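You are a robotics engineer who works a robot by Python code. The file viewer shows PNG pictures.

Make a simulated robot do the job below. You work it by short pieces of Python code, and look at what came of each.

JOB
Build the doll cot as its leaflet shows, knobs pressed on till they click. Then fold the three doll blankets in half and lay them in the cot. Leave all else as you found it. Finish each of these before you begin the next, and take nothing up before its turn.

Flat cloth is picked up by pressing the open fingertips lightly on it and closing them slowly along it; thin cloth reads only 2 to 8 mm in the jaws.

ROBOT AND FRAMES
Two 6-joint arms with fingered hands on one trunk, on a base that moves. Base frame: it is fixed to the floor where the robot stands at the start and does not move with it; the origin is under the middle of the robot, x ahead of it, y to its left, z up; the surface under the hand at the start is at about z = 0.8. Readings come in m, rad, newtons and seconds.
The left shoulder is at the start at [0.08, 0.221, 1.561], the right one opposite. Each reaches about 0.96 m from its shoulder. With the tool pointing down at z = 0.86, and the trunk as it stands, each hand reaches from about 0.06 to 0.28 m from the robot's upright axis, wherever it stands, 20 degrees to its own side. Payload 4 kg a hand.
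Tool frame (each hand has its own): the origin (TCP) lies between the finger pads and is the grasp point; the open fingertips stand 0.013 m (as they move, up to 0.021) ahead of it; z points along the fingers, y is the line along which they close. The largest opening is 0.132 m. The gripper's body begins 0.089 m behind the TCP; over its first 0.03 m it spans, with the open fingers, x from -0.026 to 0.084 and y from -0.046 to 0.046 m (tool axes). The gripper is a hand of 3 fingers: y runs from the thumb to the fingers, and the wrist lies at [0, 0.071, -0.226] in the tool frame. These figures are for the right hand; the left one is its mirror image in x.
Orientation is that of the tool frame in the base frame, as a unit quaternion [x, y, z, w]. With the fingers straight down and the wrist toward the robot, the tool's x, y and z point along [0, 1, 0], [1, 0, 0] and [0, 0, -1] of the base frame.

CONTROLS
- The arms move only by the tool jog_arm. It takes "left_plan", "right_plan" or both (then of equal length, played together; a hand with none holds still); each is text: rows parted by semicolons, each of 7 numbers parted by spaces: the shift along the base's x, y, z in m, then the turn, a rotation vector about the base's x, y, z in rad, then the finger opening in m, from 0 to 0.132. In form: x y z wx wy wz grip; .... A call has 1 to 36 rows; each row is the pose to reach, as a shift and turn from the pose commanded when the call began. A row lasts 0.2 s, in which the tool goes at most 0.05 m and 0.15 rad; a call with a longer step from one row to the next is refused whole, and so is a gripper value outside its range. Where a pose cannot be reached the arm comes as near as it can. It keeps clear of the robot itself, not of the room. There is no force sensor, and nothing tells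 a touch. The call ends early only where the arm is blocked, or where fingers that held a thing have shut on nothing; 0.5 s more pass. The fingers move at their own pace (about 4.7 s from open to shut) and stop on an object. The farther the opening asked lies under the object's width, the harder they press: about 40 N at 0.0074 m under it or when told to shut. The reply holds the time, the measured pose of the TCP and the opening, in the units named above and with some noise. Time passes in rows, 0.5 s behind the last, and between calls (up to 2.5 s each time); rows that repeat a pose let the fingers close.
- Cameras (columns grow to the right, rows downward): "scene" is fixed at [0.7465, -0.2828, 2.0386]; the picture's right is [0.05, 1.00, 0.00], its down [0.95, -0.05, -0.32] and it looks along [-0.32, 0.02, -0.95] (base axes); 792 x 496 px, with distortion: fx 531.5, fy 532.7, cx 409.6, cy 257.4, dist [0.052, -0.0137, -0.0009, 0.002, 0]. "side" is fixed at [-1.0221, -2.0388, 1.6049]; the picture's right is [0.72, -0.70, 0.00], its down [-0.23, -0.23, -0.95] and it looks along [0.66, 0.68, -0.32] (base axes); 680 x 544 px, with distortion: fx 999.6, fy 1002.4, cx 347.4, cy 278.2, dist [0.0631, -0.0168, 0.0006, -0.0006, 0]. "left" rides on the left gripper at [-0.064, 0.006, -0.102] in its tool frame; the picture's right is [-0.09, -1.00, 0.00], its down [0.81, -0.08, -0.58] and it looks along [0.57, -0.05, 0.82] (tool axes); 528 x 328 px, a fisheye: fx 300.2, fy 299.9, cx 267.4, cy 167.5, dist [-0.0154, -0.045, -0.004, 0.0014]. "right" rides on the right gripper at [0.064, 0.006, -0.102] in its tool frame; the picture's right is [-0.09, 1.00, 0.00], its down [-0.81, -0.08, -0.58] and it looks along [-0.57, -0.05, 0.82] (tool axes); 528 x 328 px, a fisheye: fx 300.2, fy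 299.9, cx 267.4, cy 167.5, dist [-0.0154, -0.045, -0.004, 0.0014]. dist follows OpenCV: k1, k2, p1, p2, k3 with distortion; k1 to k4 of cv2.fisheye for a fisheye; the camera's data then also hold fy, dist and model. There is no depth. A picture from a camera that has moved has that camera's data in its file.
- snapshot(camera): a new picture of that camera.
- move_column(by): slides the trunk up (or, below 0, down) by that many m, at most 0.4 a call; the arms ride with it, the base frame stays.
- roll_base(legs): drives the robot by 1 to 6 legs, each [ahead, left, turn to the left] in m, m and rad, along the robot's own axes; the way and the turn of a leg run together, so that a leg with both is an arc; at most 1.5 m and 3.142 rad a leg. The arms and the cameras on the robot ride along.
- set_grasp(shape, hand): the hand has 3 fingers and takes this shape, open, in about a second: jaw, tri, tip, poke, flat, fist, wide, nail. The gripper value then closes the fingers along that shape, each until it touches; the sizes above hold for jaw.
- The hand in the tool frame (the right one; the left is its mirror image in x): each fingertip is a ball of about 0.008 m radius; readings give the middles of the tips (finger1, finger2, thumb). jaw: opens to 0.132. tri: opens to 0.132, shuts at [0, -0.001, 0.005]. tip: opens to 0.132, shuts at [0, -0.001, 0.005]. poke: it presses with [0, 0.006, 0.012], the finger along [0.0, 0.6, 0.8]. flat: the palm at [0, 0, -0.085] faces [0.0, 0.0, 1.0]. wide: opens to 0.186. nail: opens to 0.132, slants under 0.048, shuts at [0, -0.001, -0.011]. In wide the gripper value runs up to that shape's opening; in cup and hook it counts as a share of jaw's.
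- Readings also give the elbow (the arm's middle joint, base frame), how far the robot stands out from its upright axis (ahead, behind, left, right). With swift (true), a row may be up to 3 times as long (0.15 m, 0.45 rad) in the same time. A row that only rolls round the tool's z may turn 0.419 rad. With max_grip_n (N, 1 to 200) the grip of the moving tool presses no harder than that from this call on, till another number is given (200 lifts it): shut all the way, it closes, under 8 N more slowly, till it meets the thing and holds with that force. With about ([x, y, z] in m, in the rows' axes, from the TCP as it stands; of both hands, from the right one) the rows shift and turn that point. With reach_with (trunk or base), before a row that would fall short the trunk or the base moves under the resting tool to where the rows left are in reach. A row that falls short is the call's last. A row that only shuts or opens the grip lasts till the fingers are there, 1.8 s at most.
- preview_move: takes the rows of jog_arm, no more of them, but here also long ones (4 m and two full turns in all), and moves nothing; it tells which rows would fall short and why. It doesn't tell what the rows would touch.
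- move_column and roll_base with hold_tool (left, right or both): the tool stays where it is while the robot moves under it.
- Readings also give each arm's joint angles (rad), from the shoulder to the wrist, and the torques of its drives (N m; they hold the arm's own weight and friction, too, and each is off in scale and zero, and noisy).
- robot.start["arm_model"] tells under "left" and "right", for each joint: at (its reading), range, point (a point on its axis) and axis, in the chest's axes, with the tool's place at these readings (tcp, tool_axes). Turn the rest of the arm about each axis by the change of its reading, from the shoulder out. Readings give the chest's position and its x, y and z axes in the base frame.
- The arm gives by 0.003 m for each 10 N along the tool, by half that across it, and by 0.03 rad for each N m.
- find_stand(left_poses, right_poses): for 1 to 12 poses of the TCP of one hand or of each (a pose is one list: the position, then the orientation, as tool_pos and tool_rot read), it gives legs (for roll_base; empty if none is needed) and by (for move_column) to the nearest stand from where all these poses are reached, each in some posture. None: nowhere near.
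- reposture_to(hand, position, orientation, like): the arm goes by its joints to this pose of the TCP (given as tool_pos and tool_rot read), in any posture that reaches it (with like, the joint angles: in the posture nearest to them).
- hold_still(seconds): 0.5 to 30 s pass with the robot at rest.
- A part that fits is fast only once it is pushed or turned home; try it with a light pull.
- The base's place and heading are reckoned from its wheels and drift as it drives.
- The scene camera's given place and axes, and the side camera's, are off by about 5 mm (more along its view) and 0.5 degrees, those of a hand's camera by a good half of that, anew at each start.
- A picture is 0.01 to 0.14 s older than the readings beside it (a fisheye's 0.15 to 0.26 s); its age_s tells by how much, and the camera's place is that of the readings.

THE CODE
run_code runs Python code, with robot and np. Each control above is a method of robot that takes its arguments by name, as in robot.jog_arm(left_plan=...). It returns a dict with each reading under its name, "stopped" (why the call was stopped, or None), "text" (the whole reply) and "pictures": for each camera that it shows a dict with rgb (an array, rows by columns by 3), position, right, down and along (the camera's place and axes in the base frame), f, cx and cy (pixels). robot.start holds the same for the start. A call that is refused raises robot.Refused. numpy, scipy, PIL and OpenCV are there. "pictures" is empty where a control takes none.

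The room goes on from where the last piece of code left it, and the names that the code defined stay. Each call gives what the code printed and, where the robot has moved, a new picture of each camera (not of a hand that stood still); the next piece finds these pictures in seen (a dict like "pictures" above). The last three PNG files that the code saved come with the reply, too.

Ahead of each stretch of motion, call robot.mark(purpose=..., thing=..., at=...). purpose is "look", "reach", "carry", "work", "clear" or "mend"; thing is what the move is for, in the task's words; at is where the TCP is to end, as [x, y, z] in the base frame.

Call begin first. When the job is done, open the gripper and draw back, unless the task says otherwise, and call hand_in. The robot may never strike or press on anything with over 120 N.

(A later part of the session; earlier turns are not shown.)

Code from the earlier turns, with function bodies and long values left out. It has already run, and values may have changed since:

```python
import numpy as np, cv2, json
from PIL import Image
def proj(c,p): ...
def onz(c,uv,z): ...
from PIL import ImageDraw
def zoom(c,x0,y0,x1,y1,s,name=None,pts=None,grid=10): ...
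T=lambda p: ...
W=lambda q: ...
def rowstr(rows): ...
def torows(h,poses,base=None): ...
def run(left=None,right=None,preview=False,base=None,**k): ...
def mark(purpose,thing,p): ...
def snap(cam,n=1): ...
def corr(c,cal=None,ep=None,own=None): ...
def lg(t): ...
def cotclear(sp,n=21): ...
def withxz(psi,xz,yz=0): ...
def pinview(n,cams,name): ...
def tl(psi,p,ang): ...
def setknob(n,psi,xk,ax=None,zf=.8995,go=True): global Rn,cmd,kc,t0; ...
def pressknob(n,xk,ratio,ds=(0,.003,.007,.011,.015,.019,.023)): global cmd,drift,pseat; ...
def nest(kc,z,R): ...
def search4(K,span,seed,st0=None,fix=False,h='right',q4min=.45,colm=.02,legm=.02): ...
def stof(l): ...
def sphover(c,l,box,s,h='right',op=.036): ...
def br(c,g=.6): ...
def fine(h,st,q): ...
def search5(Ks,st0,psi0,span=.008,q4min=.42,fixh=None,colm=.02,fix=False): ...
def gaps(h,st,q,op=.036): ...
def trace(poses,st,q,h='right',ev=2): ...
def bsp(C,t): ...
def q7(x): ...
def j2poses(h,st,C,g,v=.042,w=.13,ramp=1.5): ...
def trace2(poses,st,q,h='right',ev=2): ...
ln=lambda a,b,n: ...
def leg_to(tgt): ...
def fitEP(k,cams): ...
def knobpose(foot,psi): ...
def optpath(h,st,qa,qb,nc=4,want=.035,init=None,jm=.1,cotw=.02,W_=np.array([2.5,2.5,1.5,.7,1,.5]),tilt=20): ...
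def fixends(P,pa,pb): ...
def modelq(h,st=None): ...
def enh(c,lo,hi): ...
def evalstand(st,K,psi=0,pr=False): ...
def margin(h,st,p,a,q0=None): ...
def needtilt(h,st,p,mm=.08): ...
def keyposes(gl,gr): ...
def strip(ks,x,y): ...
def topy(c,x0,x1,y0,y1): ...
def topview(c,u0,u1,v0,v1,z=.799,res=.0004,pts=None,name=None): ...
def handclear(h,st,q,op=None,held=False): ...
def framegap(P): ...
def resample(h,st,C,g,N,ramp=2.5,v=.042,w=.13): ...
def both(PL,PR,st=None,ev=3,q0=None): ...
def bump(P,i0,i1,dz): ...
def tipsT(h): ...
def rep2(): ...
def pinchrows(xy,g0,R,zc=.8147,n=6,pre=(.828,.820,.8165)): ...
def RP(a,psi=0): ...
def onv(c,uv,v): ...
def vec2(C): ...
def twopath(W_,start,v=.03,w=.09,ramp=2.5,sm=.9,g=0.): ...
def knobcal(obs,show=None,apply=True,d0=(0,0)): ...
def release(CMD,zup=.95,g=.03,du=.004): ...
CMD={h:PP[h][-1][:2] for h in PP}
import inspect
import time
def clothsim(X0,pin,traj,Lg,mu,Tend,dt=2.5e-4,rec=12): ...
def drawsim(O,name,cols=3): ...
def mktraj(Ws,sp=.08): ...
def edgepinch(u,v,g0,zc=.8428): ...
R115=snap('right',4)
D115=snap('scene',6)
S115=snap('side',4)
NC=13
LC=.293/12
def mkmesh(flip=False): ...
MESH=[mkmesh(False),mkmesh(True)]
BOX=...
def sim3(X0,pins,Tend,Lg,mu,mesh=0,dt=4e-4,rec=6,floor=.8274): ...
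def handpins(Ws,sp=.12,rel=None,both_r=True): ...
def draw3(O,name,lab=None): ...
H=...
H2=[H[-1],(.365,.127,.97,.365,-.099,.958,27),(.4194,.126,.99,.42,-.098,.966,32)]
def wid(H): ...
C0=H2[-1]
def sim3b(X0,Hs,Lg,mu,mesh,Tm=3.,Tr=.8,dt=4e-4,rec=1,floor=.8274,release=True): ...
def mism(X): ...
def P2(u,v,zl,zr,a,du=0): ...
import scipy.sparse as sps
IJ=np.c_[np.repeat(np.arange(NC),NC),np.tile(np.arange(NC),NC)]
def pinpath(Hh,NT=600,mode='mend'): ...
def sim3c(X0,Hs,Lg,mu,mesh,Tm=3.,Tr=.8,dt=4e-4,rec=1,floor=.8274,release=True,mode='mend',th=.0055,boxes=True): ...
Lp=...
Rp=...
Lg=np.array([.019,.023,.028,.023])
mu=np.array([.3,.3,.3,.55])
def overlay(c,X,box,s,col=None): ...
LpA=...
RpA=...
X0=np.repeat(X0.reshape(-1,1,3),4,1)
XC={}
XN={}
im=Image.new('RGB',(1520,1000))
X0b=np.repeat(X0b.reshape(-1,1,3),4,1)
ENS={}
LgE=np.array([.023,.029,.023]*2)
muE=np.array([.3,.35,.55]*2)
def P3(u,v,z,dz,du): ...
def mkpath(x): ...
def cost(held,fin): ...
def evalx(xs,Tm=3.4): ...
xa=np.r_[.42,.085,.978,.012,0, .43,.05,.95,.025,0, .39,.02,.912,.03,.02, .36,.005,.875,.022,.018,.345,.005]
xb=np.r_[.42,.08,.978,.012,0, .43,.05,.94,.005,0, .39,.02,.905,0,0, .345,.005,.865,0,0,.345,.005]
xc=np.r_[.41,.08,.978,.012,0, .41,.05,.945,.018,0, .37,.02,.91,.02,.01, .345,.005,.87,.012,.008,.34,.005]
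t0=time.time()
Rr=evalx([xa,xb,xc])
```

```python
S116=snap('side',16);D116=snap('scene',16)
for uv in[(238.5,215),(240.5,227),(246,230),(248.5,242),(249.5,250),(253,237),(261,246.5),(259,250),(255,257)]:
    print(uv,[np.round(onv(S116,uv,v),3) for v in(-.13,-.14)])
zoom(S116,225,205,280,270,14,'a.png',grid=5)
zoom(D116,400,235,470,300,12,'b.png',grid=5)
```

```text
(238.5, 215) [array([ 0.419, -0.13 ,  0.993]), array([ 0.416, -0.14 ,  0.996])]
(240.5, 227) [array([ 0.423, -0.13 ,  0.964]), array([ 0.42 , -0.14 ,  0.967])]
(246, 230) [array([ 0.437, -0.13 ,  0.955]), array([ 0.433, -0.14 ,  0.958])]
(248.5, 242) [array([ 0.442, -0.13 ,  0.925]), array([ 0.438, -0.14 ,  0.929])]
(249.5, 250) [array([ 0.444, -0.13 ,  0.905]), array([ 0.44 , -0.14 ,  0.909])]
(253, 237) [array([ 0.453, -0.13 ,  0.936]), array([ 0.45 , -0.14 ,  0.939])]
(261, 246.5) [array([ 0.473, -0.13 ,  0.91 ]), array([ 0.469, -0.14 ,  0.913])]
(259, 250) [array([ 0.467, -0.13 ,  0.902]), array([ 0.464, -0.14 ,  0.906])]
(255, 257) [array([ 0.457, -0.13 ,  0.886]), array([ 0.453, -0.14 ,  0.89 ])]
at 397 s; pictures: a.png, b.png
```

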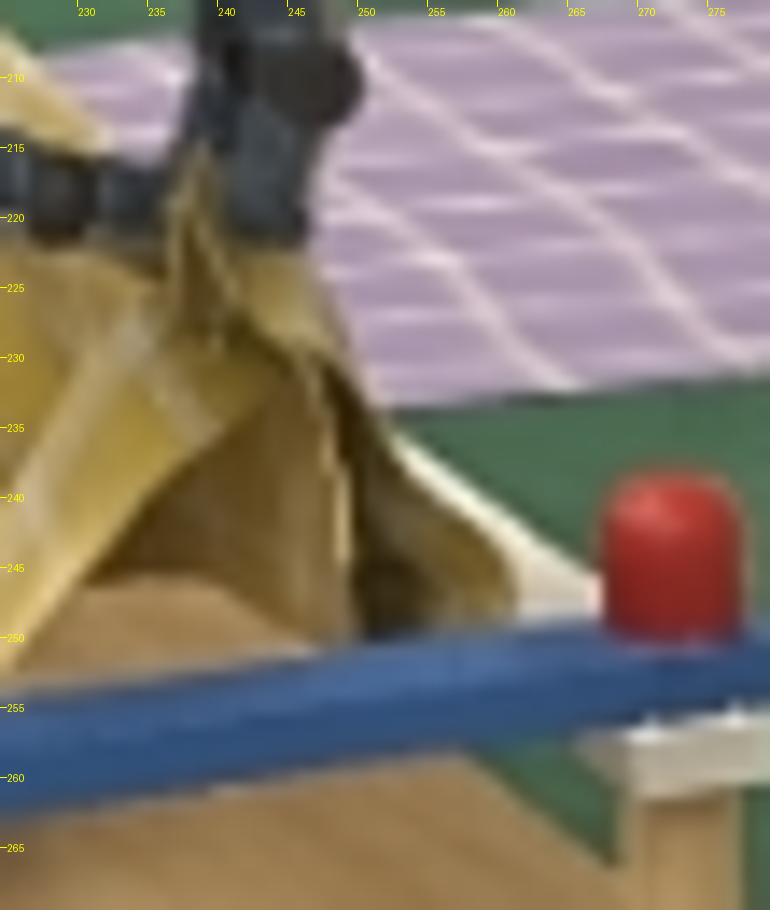

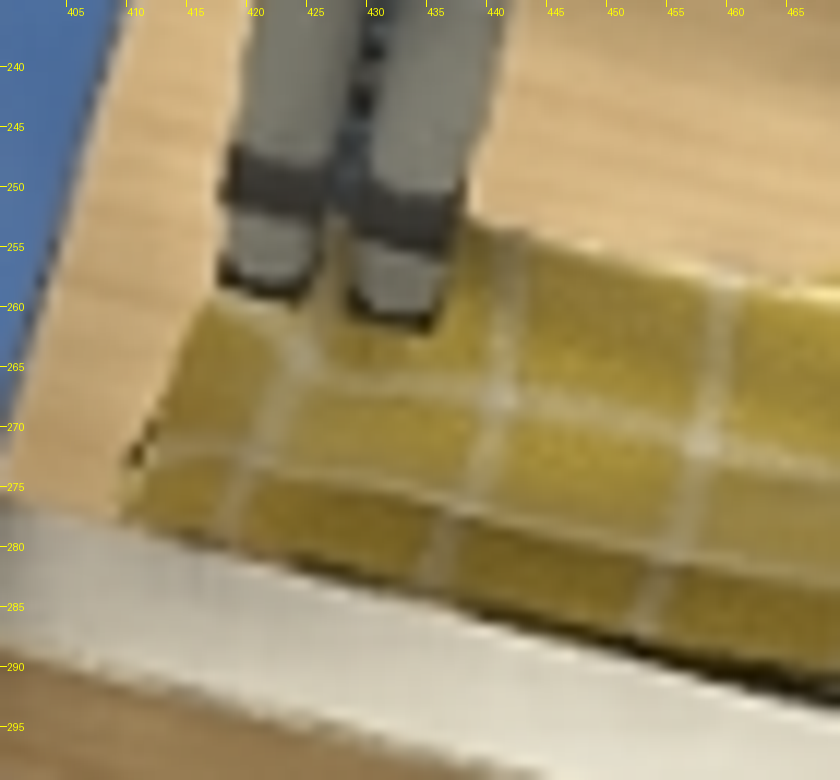

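```python
LgE=np.array([.02,.024,.029,.034,.024,.03]);muE=np.array([.3,.3,.3,.35,.55,.6])
for m in(0,1):
    Xs=ENS[m][:,[3,3,4,4,5,5]].copy();wgt=np.clip((IJ[:,0]-5)/7,0,1)*np.clip(1-IJ[:,1]/10,0,1);Xs+=(wgt[:,None,None]*(np.array([.305,.056,.8274])-Xs[12*NC])[None]).astype(np.float32)
    O,_=sim3c(Xs,[wid([C0,C0])]*6,LgE,muE,m,Tm=.5,Tr=.5,release=False);ENS[m]=O[-1];print(O[-1,12*NC,:,:2].astype(float).round(3).tolist())
xs=[xa,xb,xc,
 np.r_[.40,.08,.976,.012,0, .405,.055,.94,.008,0, .385,.025,.905,.005,0, .345,.007,.868,.002,0,.342,.005],
 np.r_[.40,.09,.976,.012,0, .405,.06,.942,.012,0, .385,.025,.907,.012,.005, .345,.005,.87,.008,.005,.342,.005],
 np.r_[.40,.10,.978,.012,0, .405,.065,.942,.012,0, .385,.025,.907,.012,.005, .345,.003,.87,.008,.005,.342,.003],
 np.r_[.40,.09,.976,.012,0, .41,.05,.94,.008,0, .39,.01,.91,.008,0, .35,.0,.87,.004,0,.342,.005],
 np.r_[.40,.065,.976,.012,0, .41,.04,.94,.008,0, .39,.01,.91,.008,0, .35,.0,.87,.004,0,.342,.005]]
t0=time.time();Rr=evalx(xs);print(time.time()-t0)
for i in range(len(xs)): print(i,Rr[0,i].mean().round(3));print(Rr[1:,i].astype(float).round(3))
```

```text
[[0.278, 0.038], [0.277, 0.04], [0.286, 0.043], [0.277, 0.047], [0.277, 0.042], [0.275, 0.046]]
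[[0.275, 0.046], [0.274, 0.048], [0.269, 0.054], [0.267, 0.061], [0.279, 0.051], [0.269, 0.055]]
29.270243883132935
0 0.01
[[0.002 0.001 0.001 0.001 0.001 0.001 0.005 0.002 0.001 0.001 0.004 0.003]
 [0.011 0.001 0.002 0.002 0.002 0.002 0.032 0.048 0.002 0.003 0.027 0.048]
 [0.001 0.001 0.001 0.001 0.001 0.001 0.002 0.001 0.001 0.001 0.001 0.001]]
1 0.011
[[0.002 0.001 0.001 0.001 0.002 0.001 0.01  0.009 0.01  0.007 0.007 0.008]
 [0.007 0.001 0.002 0.002 0.006 0.002 0.019 0.018 0.02  0.017 0.014 0.018]
 [0.001 0.001 0.001 0.001 0.001 0.001 0.005 0.001 0.001 0.001 0.001 0.001]]
2 0.022
[[0.007 0.002 0.001 0.001 0.002 0.001 0.008 0.006 0.016 0.023 0.006 0.014]
 [0.041 0.006 0.001 0.002 0.006 0.002 0.044 0.041 0.031 0.038 0.039 0.025]
 [0.005 0.001 0.001 0.001 0.001 0.001 0.001 0.001 0.006 0.019 0.001 0.001]]
3 0.029
[[0.007 0.001 0.001 0.01  0.003 0.01  0.008 0.014 0.018 0.025 0.006 0.018]
 [0.031 0.004 0.001 0.02  0.009 0.022 0.045 0.027 0.036 0.046 0.042 0.038]
 [0.004 0.001 0.001 0.001 0.001 0.001 0.001 0.007 0.012 0.029 0.001 0.013]]
4 0.026
[[0.007 0.001 0.001 0.004 0.004 0.006 0.009 0.006 0.017 0.024 0.009 0.016]
 [0.04  0.004 0.002 0.01  0.01  0.014 0.045 0.041 0.034 0.041 0.044 0.033]
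 [0.001 0.001 0.001 0.001 0.001 0.001 0.001 0.001 0.01  0.025 0.001 0.008]]
5 0.027
[[0.009 0.005 0.001 0.007 0.004 0.006 0.009 0.006 0.016 0.023 0.007 0.015]
 [0.043 0.041 0.001 0.015 0.01  0.014 0.044 0.041 0.032 0.039 0.043 0.03 ]
 [0.001 0.001 0.001 0.001 0.001 0.001 0.001 0.001 0.008 0.019 0.001 0.003]]
6 0.031
[[0.002 0.001 0.001 0.003 0.004 0.018 0.016 0.011 0.012 0.023 0.013 0.021]
 [0.006 0.002 0.002 0.007 0.037 0.045 0.03  0.021 0.026 0.043 0.028 0.049]
 [0.001 0.001 0.001 0.001 0.001 0.022 0.014 0.002 0.001 0.023 0.007 0.021]]
7 0.032
[[0.001 0.001 0.001 0.001 0.004 0.018 0.016 0.012 0.013 0.024 0.014 0.022]
 [0.004 0.003 0.002 0.002 0.037 0.045 0.031 0.023 0.027 0.044 0.029 0.051]
 [0.001 0.001 0.001 0.001 0.001 0.022 0.015 0.005 0.001 0.025 0.008 0.022]]
at 397 s; pictures: none, as the robot has not moved
```

```python
xs=[np.r_[.41,.085,.977,.012,0, .415,.055,.947,.015,0, .405,.025,.915,.015,.005, .355,.005,.872,.01,.008,.342,.005],
 np.r_[.41,.085,.977,.012,0, .42,.055,.948,.02,.008, .405,.025,.916,.022,.015, .36,.005,.875,.016,.014,.342,.005],
 np.r_[.41,.085,.977,.012,0, .42,.055,.948,.02,.012, .405,.025,.916,.022,.02, .36,.005,.875,.016,.014,.337,.005],
 np.r_[.41,.075,.977,.012,0, .42,.045,.948,.02,.012, .405,.018,.916,.022,.02, .36,.005,.875,.016,.014,.337,.008],
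 np.r_[.41,.095,.977,.012,0, .42,.06,.948,.02,.012, .405,.025,.916,.022,.02, .36,.005,.875,.016,.014,.337,.005]]
Rr=evalx(xs)
for i in range(len(xs)): print(i,Rr[0,i].mean().round(3));print(Rr[1:,i].astype(float).round(3))
O,held=sim3c(ENS[0][:,1:5],[wid(mkpath(xs[2]))]*4,LgE[1:5],muE[1:5],0,Tm=3.4,Tr=.5,rec=7);draw3(O,'a.png')
print(np.round(mkpath(xs[2]),3))
```

```text
0 0.014
[[0.006 0.001 0.001 0.001 0.002 0.003 0.006 0.004 0.005 0.01  0.005 0.01 ]
 [0.03  0.001 0.002 0.002 0.005 0.008 0.035 0.027 0.011 0.022 0.035 0.024]
 [0.001 0.001 0.001 0.001 0.001 0.001 0.001 0.001 0.001 0.001 0.001 0.001]]
1 0.01
[[0.004 0.001 0.001 0.001 0.001 0.001 0.005 0.004 0.001 0.004 0.004 0.003]
 [0.013 0.001 0.002 0.002 0.002 0.002 0.031 0.026 0.002 0.011 0.03  0.055]
 [0.001 0.001 0.001 0.001 0.001 0.001 0.001 0.001 0.001 0.001 0.001 0.001]]
2 0.007
[[0.002 0.001 0.001 0.001 0.001 0.001 0.004 0.001 0.001 0.001 0.003 0.003]
 [0.01  0.002 0.002 0.002 0.002 0.002 0.026 0.001 0.002 0.003 0.024 0.047]
 [0.001 0.001 0.001 0.001 0.001 0.001 0.001 0.001 0.001 0.001 0.001 0.001]]
3 0.006
[[0.002 0.001 0.001 0.001 0.001 0.001 0.004 0.001 0.001 0.001 0.004 0.006]
 [0.01  0.002 0.002 0.002 0.003 0.003 0.024 0.001 0.002 0.003 0.025 0.015]
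 [0.001 0.001 0.001 0.001 0.001 0.001 0.001 0.001 0.001 0.001 0.001 0.001]]
4 0.007
[[0.002 0.001 0.001 0.001 0.001 0.001 0.004 0.001 0.001 0.001 0.004 0.003]
 [0.01  0.001 0.002 0.002 0.002 0.002 0.025 0.001 0.002 0.003 0.025 0.045]
 [0.001 0.001 0.001 0.001 0.001 0.001 0.001 0.001 0.001 0.001 0.001 0.001]]
[[ 0.419  0.126  0.99   0.42  -0.098  0.966 32.   ]
 [ 0.41   0.197  0.989  0.41  -0.027  0.965 31.817]
 [ 0.432  0.165  0.968  0.408 -0.055  0.928 27.967]
 [ 0.425  0.134  0.938  0.385 -0.084  0.894 22.467]
 [ 0.374  0.115  0.891  0.346 -0.105  0.859 13.85 ]
 [ 0.337  0.118  0.846  0.337 -0.108  0.846  6.   ]]
at 397 s; pictures: a.png
```

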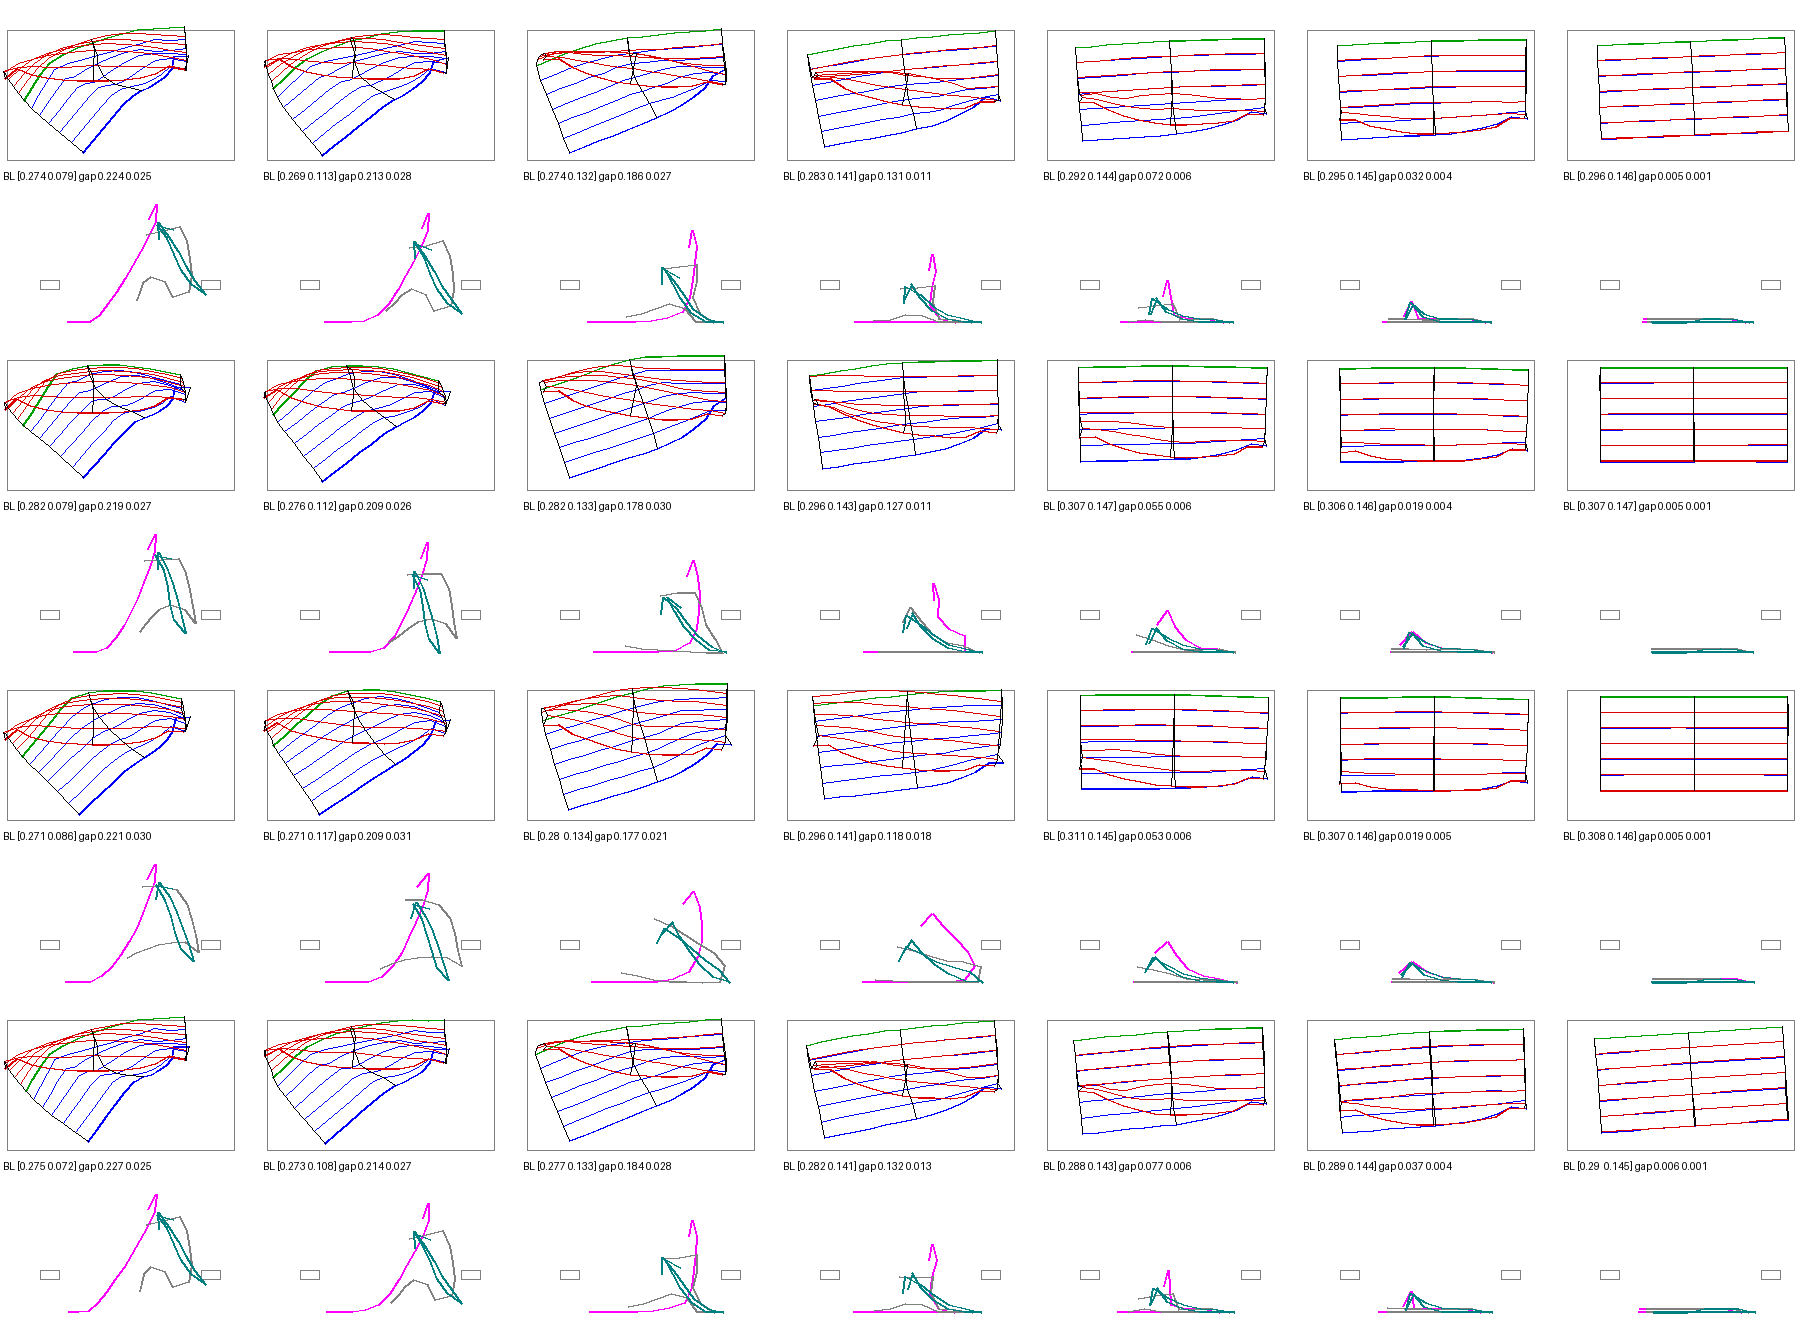

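```python
dn=twopath([(.41,.088,.990,.966,32,.1118,0),(.42,.049,.968,.928,28,.110,.012),(.405,.021,.938,.894,22.5,.1088,.02)],CMD,v=.02,w=.07,ramp=1.5,sm=.6)
q=both(dn['left'],dn['right'],ev=1)
t=robot.preview_move(left_plan=rowstr(torows('left',dn['left'],CMD['left'])),right_plan=rowstr(torows('right',dn['right'],CMD['right'])))['text']
print([l for l in t.split('\n') if 'fingertips' not in l])
if 'every row is in reach' in t:
    mark('mend','yellow doll blanket',dn['left'][-1][0])
    r=run(left=dn['left'],right=dn['right'],base=CMD)
    for h in dn: CMD[h]=dn[h][-1][:2]
    print(r['stopped'])
    L117=snap('left',4);R117=snap('right',4);D117=snap('scene',6);S117=snap('side',4)
    topview(D117,.18,.56,-.24,.28,z=.83,res=.0005,name='c.png')
    zoom(S117,120,190,310,310,5,'b.png',grid=0)
    topview(L117,.24,.48,.0,.20,z=.827,res=.0003,name='a.png')
```

```text
0 | [0.419 0.134 0.99 ] psi 0.0 xz 0.0 yz 32.0 m0.15 q4 1.93 fr 0.084 | [ 0.419 -0.09   0.966] psi 0.0 xz 0.0 yz 32.0 m0.22 q4 1.86 fr 0.071 aa 0.057
 1 | [0.417 0.153 0.99 ] psi 0.0 xz 0.0 yz 32.0 m0.15 q4 1.95 fr 0.076 | [ 0.417 -0.071  0.966] psi 0.0 xz 0.0 yz 32.0 m0.22 q4 1.85 fr 0.079 aa 0.057
 2 | [0.414 0.171 0.99 ] psi 0.0 xz 0.0 yz 32.0 m0.15 q4 1.97 fr 0.072 | [ 0.414 -0.053  0.966] psi 0.0 xz 0.0 yz 32.0 m0.23 q4 1.84 fr 0.080 aa 0.057
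 3 | [0.412 0.187 0.989] psi 0.0 xz 0.0 yz 31.9 m0.15 q4 1.98 fr 0.070 | [ 0.412 -0.036  0.965] psi 0.0 xz 0.0 yz 31.9 m0.23 q4 1.82 fr 0.080 aa 0.057
 4 | [0.415 0.189 0.985] psi 0.0 xz 0.0 yz 31.1 m0.15 q4 1.95 fr 0.065 | [ 0.41  -0.034  0.958] psi 0.0 xz 0.0 yz 31.1 m0.24 q4 1.79 fr 0.075 aa 0.057
 5 | [0.423 0.176 0.977] psi 0.0 xz 0.0 yz 29.6 m0.14 q4 1.90 fr 0.055 | [ 0.409 -0.046  0.943] psi 0.0 xz 0.0 yz 29.6 m0.25 q4 1.76 fr 0.064 aa 0.059
 6 | [0.429 0.16  0.967] psi 0.0 xz 0.0 yz 27.8 m0.13 q4 1.83 fr 0.048 | [ 0.406 -0.06   0.928] psi 0.0 xz 0.0 yz 27.8 m0.26 q4 1.72 fr 0.054 aa 0.061
 7 | [0.429 0.147 0.955] psi 0.0 xz 0.0 yz 25.6 m0.12 q4 1.77 fr 0.048 | [ 0.398 -0.072  0.913] psi 0.0 xz 0.0 yz 25.6 m0.26 q4 1.69 fr 0.053 aa 0.063
 8 | [0.426 0.134 0.942] psi 0.0 xz 0.0 yz 23.3 m0.12 q4 1.71 fr 0.052 | [ 0.388 -0.084  0.899] psi 0.0 xz 0.0 yz 23.3 m0.25 q4 1.65 fr 0.052 aa 0.065
 9 | [0.425 0.13  0.938] psi 0.0 xz 0.0 yz 22.5 m0.12 q4 1.68 fr 0.049 | [ 0.385 -0.088  0.894] psi 0.0 xz 0.0 yz 22.5 m0.25 q4 1.64 fr 0.048 aa 0.066
{'aa': 0.057, 'frame': 0.048, 'leaf': 0.237, 'm': 0.119, 'e': 0.0}
['every row is in reach']
t 399.6 stand [-0.0008  0.0225 -0.0019  1.5781]
  left [0.425  0.128  0.9381] psi 0.1 xz 0.2 yz 22.5 op 0.0081 q [-0.342 -0.096  1.698  0.105 -1.888  0.367]
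  right [ 0.3851 -0.089   0.8937] psi 0.1 xz 0.1 yz 22.5 op 0.0068 q [-0.367 -0.182  1.649  0.11  -1.752  0.368]
None
at 400 s; pictures: scene, right, left, side, c.png, b.png, a.png
```

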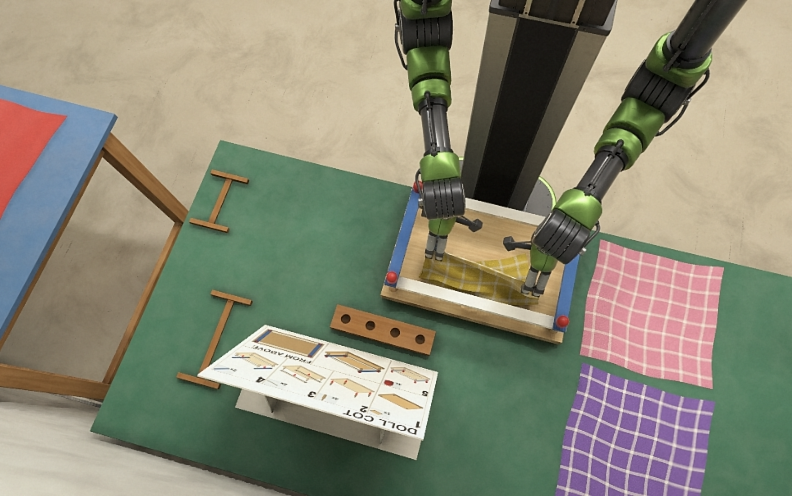

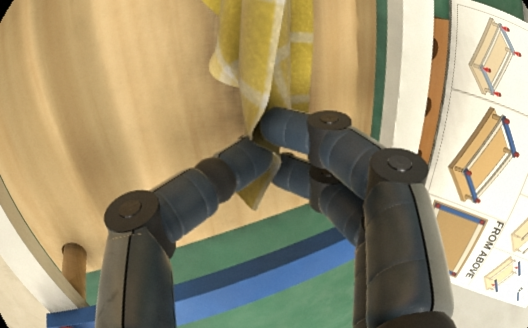

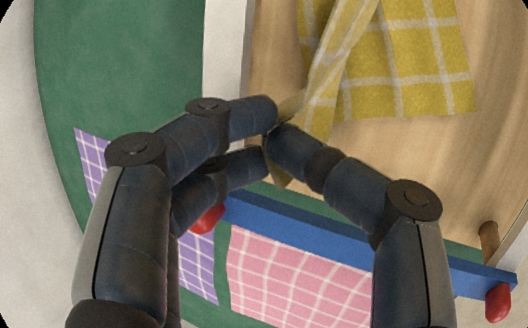

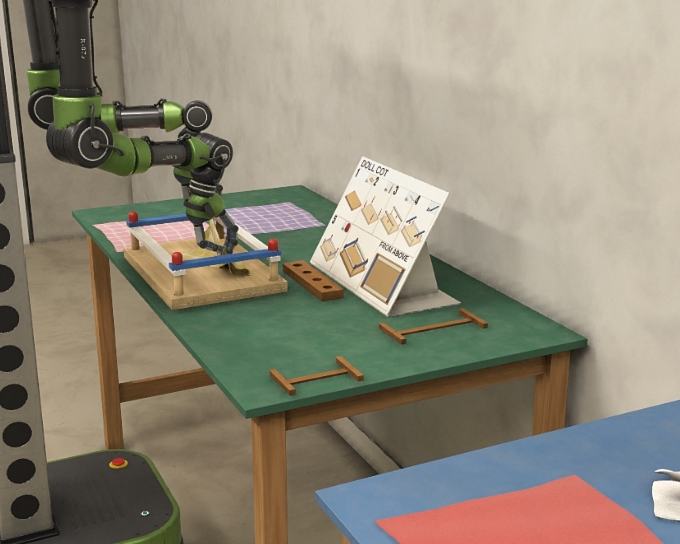

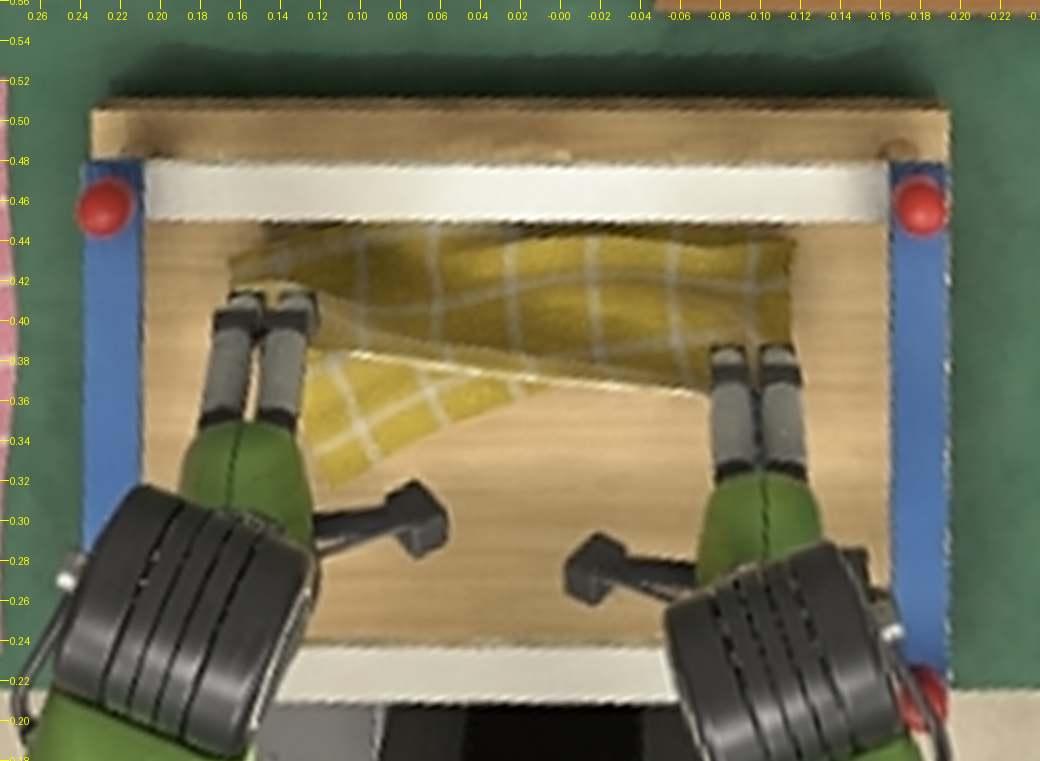

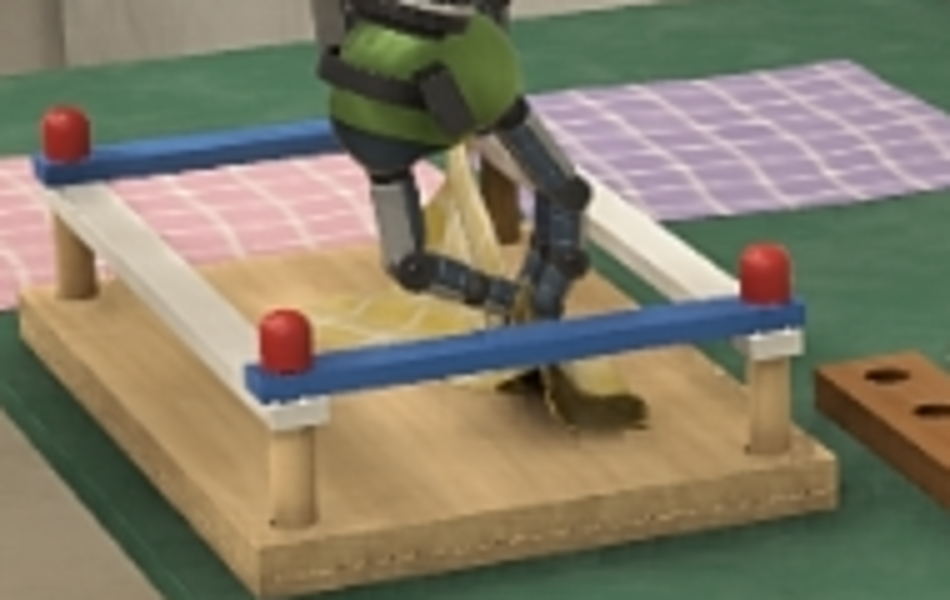

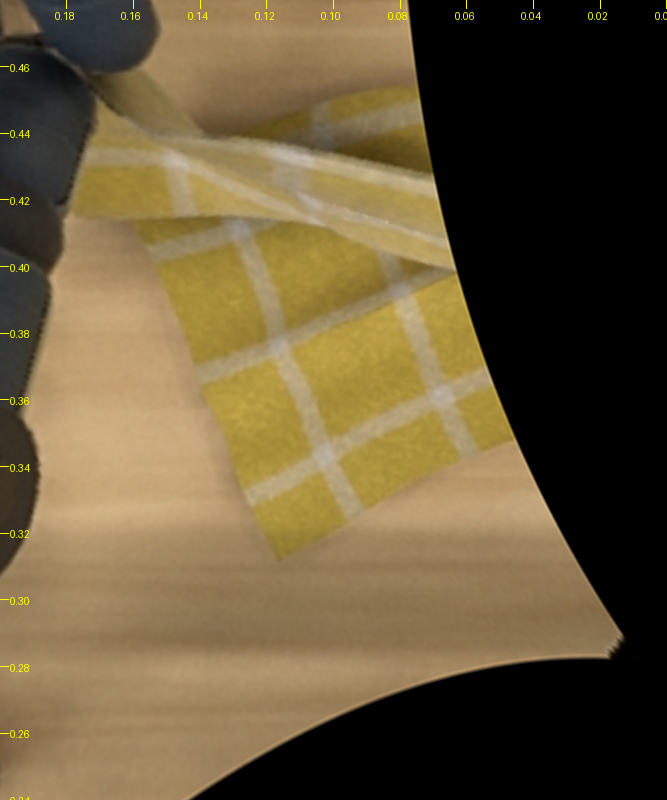

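```python
D118=snap('scene',16);S118=snap('side',16)
zoom(D118,410,240,550,320,9,'a.png',grid=10)
zoom(S118,190,205,265,290,11,'b.png',grid=10)
im=Image.new('RGB',(1400,800));im.paste(zoom(L117,255,0,430,200,4,grid=0),(0,0));im.paste(zoom(R117,175,0,350,200,4,grid=0),(700,0));im.save('c.png')
```

```text
at 400 s; pictures: a.png, b.png, c.png
```

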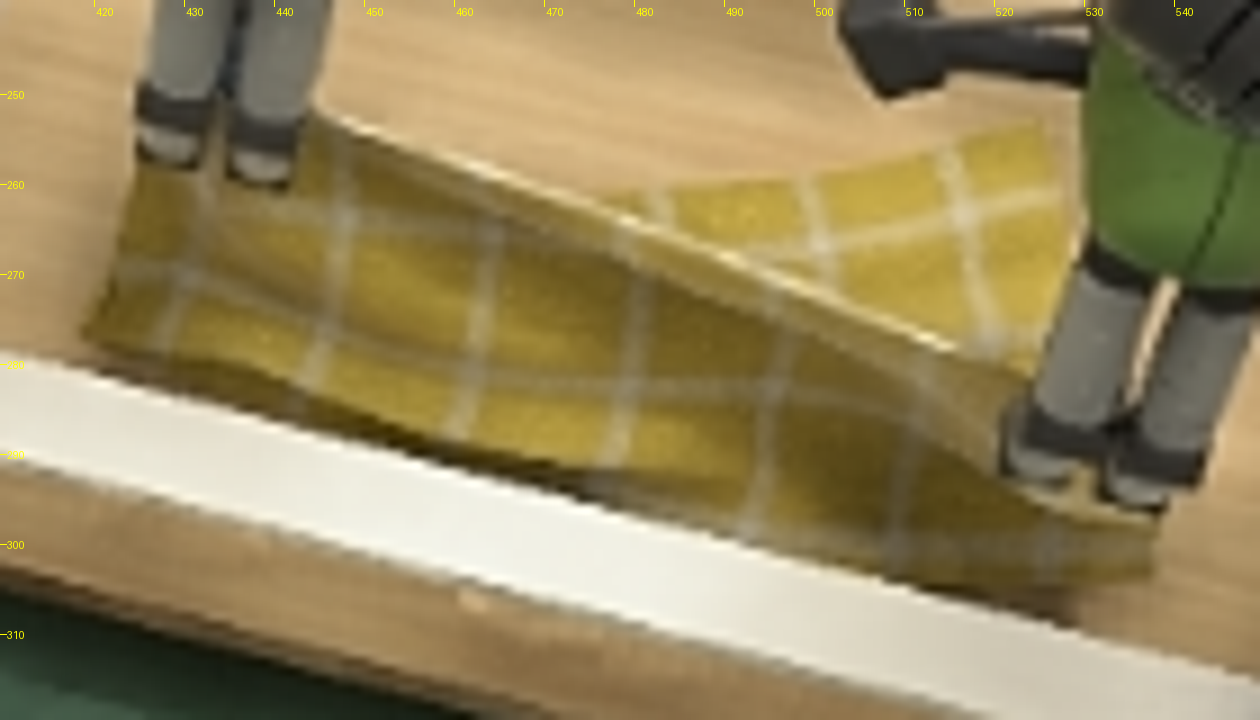

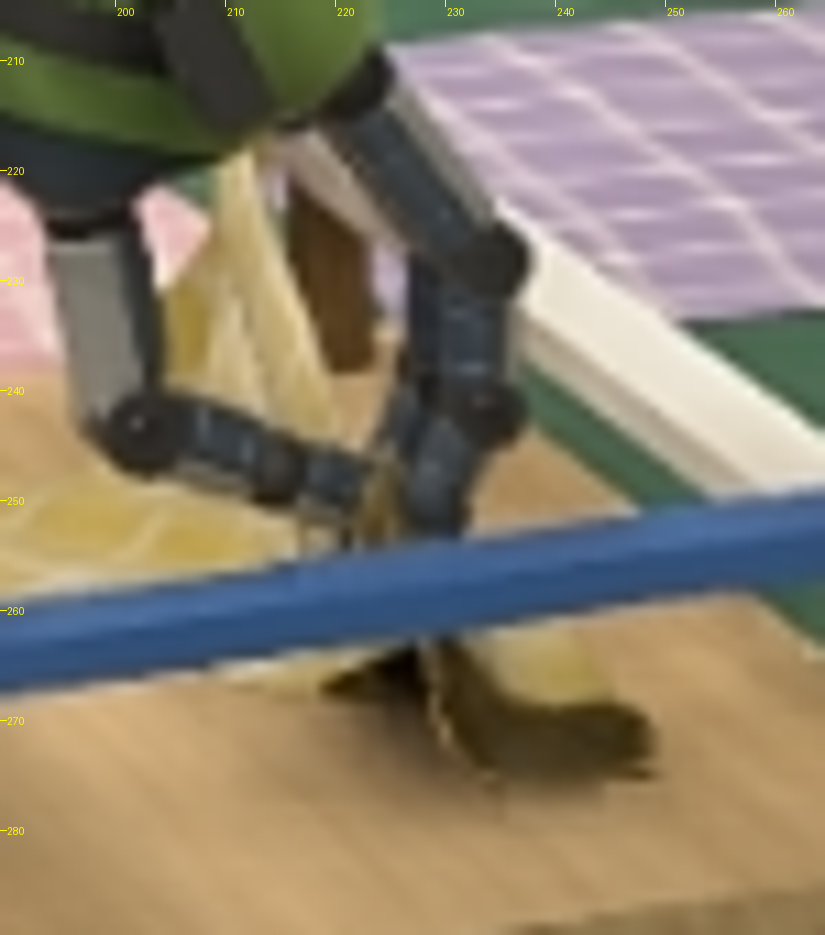

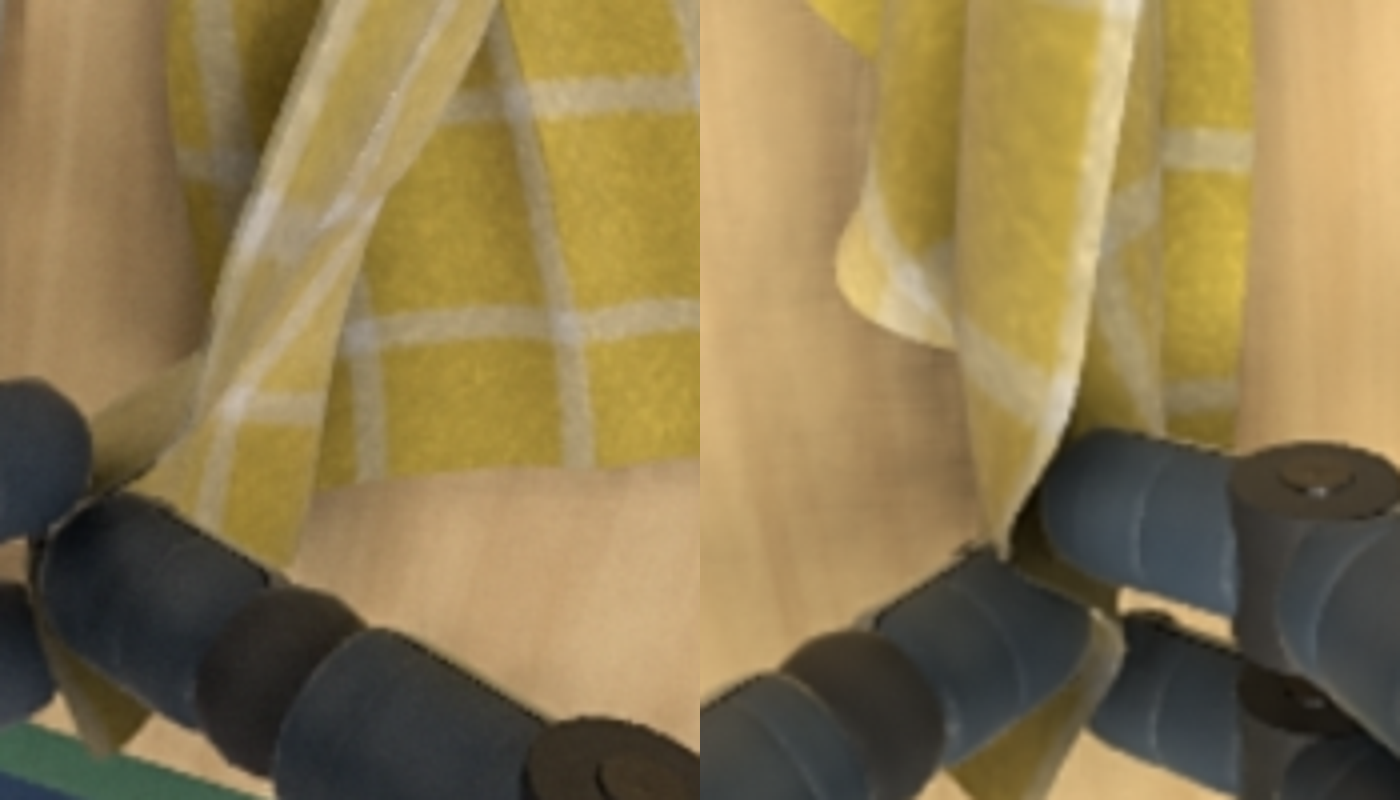

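```python
src=inspect.getsource(sim3c).replace('def sim3c(','def sim3d(').replace('boxes=True):','boxes=True,att=None):').replace("        t=it*dt/Tm\n","        t=it*dt/Tm\n        if att is not None and t<1: F[att[0]]+=np.float32(2e4*min(1,t*2))*(att[1][:,None]-X[att[0]])\n")
exec(src)
cD=corr(D118);tz=lambda uv,z:T(onz(cD,uv,z))
obs={(12,0):(.312,.116,.8274),(8,0):(.401,.153,.829),(6,0):tz((538,299),.85),(6,12):onv(S118,(248,275),-.118),(5,12):onv(S118,(247,269),-.118),(8,12):onv(S118,(233,274),-.118),(6,6):tz((477,295),.83),(12,4):(.356,.029,.83)}
for k,v in obs.items(): print(k,np.round(v,3))
att=(np.array([i*NC+j for i,j in obs]),np.array([np.r_[v[:2],max(v[2],.8274)] for v in obs.values()],np.float32))
C1=(.425,.128,.938,.385,-.089,.894,22.5)
Hx=[C0,(.412,.188,.987,.411,-.036,.962,31.5),(.429,.158,.967,.406,-.062,.928,28),C1];EN2={}
for m in(0,1):
    O,_=sim3c(ENS[m],[wid(Hx)]*6,LgE,muE,m,Tm=2.,Tr=.3,release=False);O2,_=sim3d(O[-1],[wid([C1,C1])]*6,LgE,muE,m,Tm=.6,Tr=.6,release=False,att=att);EN2[m]=O2[-1]
    print(O[-1,12*NC,:,:2].astype(float).round(3).tolist());print(O2[-1,12*NC,:,:2].astype(float).round(3).tolist())
im=Image.new('RGB',(1520,1000))
for m in(0,1):
    im.paste(overlay(S118,EN2[m][:,2],(150,195,302,295),5),(760*m,0));im.paste(overlay(D118,EN2[m][:,2],(405,230,557,330),5),(760*m,500))
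im.save('a.png')
```

```text
(12, 0) [0.312 0.116 0.827]
(8, 0) [0.401 0.153 0.829]
(6, 0) [0.426 0.162 0.85 ]
(6, 12) [ 0.442 -0.118  0.84 ]
(5, 12) [ 0.44  -0.118  0.855]
(8, 12) [ 0.405 -0.118  0.848]
(6, 6) [0.447 0.026 0.83 ]
(12, 4) [0.356 0.029 0.83 ]
[[0.275, 0.125], [0.276, 0.128], [0.284, 0.126], [0.287, 0.133], [0.278, 0.129], [0.289, 0.131]]
[[0.303, 0.129], [0.306, 0.136], [0.297, 0.132], [0.294, 0.137], [0.302, 0.132], [0.298, 0.135]]
[[0.272, 0.128], [0.274, 0.127], [0.276, 0.126], [0.288, 0.137], [0.275, 0.132], [0.27, 0.128]]
[[0.3, 0.138], [0.3, 0.136], [0.298, 0.137], [0.296, 0.139], [0.3, 0.139], [0.298, 0.137]]
at 400 s; pictures: a.png
```

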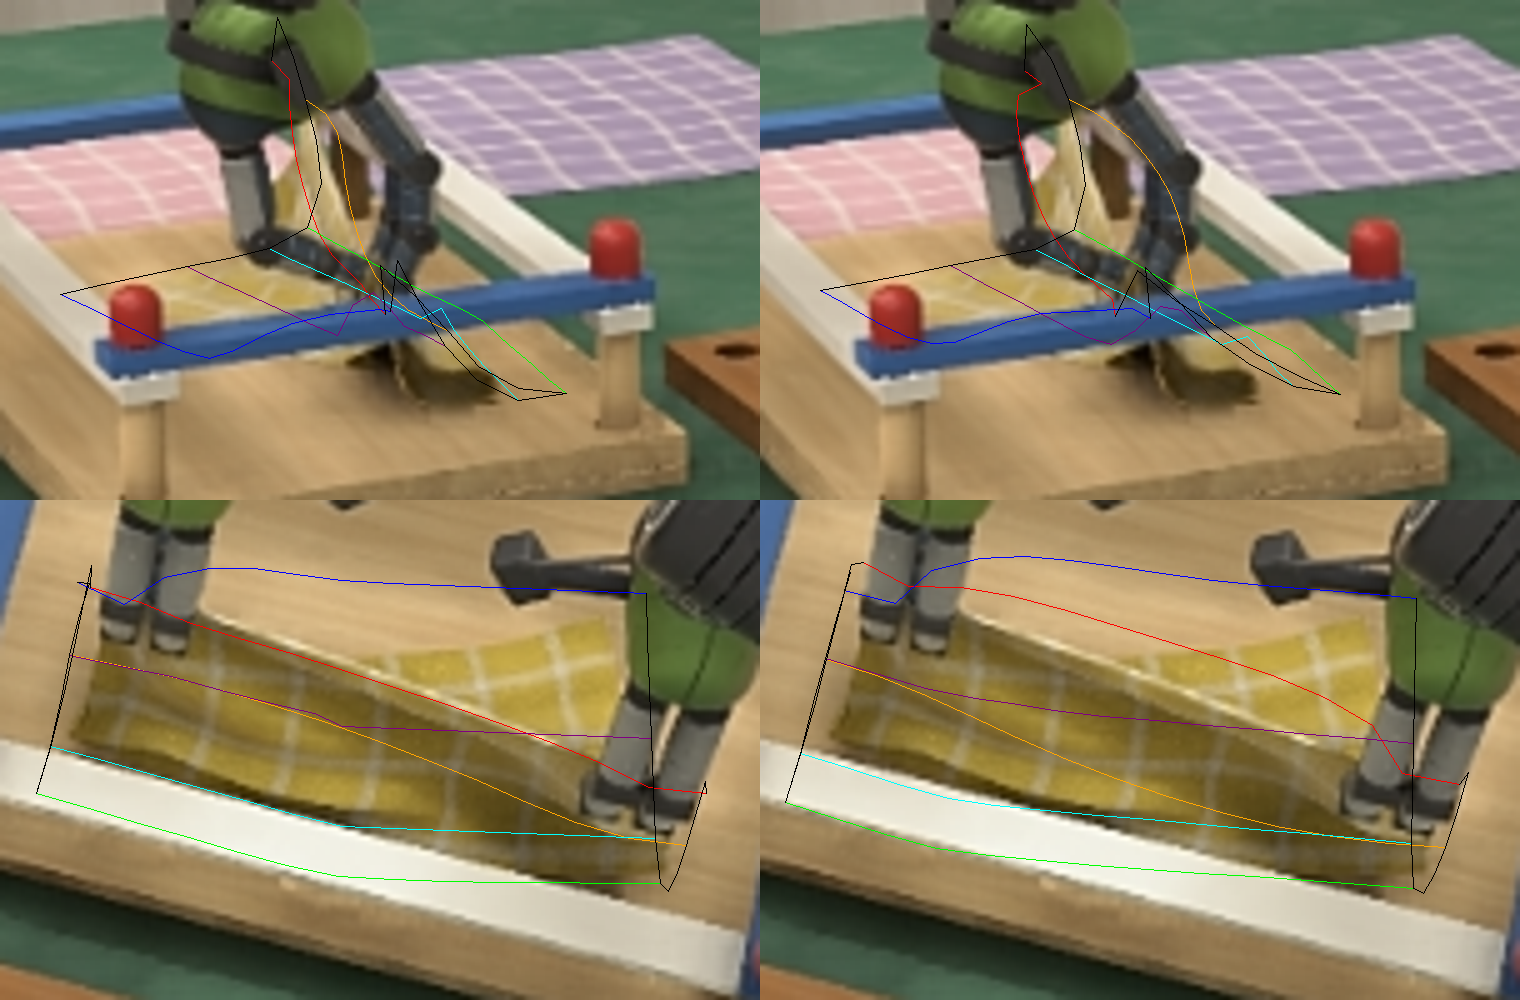

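```python
obs={(12,0):(.312,.116,.8274),(8,0):(.401,.153,.828),(7,0):(.424,.162,.828),(6,0):(.424,.161,.852),(4,0):(.412,.152,.89),(12,4):(.356,.029,.83),(7,6):(.452,.026,.828),(6,6):(.437,.026,.842),(5,6):(.440,.026,.863),(8,12):(.418,-.12,.833)}
for j in(8,9,10,11,12):
    v=.026-(j-6)*.0243;obs[(7,j)]=(.445+(12-j)*.0015,v,.829);obs[(6,j)]=(.425,v,.841);obs[(5,j)]=(.441,v,.856)
att=(np.array([i*NC+j for i,j in obs]),np.array(list(obs.values()),np.float32))
LgE=np.array([.022,.028,.034,.042,.028,.036]);muE=np.array([.3,.3,.3,.3,.55,.55]);EN3={}
for m in(0,1):
    O2,hh=sim3d(EN2[m],[wid([C1,C1])]*6,LgE,muE,m,Tm=.8,Tr=1.,release=False,att=att);EN3[m]=O2[-1];Y=O2[-1].reshape(NC,NC,6,3)
    for b in range(6): print(m,b,'BL',Y[12,0,b,:2].astype(float).round(3),'right rows 4-8',Y[4:9,12,b][:,[0,2]].astype(float).round(3).tolist(),'mid',Y[5:8,6,b][:,[0,2]].astype(float).round(3).tolist())
im=Image.new('RGB',(1520,1000))
for m in(0,1):
    im.paste(overlay(S118,EN3[m][:,1],(150,195,302,295),5),(760*m,0));im.paste(overlay(D118,EN3[m][:,1],(405,230,557,330),5),(760*m,500))
im.save('a.png')
```

```text
0 0 BL [0.304 0.127] right rows 4-8 [[0.427, 0.847], [0.446, 0.831], [0.424, 0.842], [0.443, 0.827], [0.421, 0.837]] mid [[0.474, 0.856], [0.452, 0.846], [0.439, 0.826]]
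0 1 BL [0.301 0.137] right rows 4-8 [[0.427, 0.847], [0.447, 0.833], [0.471, 0.827], [0.447, 0.827], [0.426, 0.84]] mid [[0.46, 0.847], [0.473, 0.827], [0.449, 0.827]]
0 2 BL [0.301 0.137] right rows 4-8 [[0.437, 0.858], [0.458, 0.844], [0.476, 0.828], [0.453, 0.834], [0.434, 0.849]] mid [[0.473, 0.852], [0.471, 0.828], [0.447, 0.827]]
0 3 BL [0.305 0.137] right rows 4-8 [[0.448, 0.895], [0.454, 0.871], [0.437, 0.854], [0.442, 0.831], [0.44, 0.855]] mid [[0.471, 0.863], [0.466, 0.839], [0.445, 0.827]]
0 4 BL [0.303 0.139] right rows 4-8 [[0.429, 0.849], [0.449, 0.835], [0.472, 0.828], [0.448, 0.829], [0.427, 0.842]] mid [[0.463, 0.85], [0.471, 0.827], [0.447, 0.831]]
0 5 BL [0.304 0.138] right rows 4-8 [[0.439, 0.862], [0.46, 0.849], [0.478, 0.832], [0.454, 0.837], [0.435, 0.852]] mid [[0.473, 0.855], [0.469, 0.831], [0.445, 0.827]]
1 0 BL [0.286 0.129] right rows 4-8 [[0.43, 0.852], [0.453, 0.845], [0.472, 0.83], [0.448, 0.83], [0.429, 0.846]] mid [[0.469, 0.85], [0.46, 0.827], [0.436, 0.827]]
1 1 BL [0.292 0.137] right rows 4-8 [[0.438, 0.859], [0.46, 0.847], [0.48, 0.834], [0.457, 0.84], [0.436, 0.854]] mid [[0.468, 0.851], [0.46, 0.828], [0.436, 0.827]]
1 2 BL [0.313 0.145] right rows 4-8 [[0.442, 0.868], [0.464, 0.857], [0.48, 0.839], [0.456, 0.84], [0.436, 0.854]] mid [[0.474, 0.865], [0.469, 0.841], [0.448, 0.828]]
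1 3 BL [0.313 0.147] right rows 4-8 [[0.445, 0.872], [0.466, 0.858], [0.478, 0.837], [0.454, 0.837], [0.435, 0.852]] mid [[0.473, 0.863], [0.468, 0.839], [0.447, 0.827]]
1 4 BL [0.296 0.14 ] right rows 4-8 [[0.438, 0.86], [0.459, 0.847], [0.478, 0.832], [0.455, 0.838], [0.434, 0.852]] mid [[0.469, 0.851], [0.462, 0.828], [0.437, 0.827]]
1 5 BL [0.295 0.143] right rows 4-8 [[0.449, 0.885], [0.456, 0.861], [0.436, 0.848], [0.459, 0.841], [0.446, 0.861]] mid [[0.469, 0.858], [0.456, 0.838], [0.434, 0.828]]
at 400 s; pictures: a.png
```

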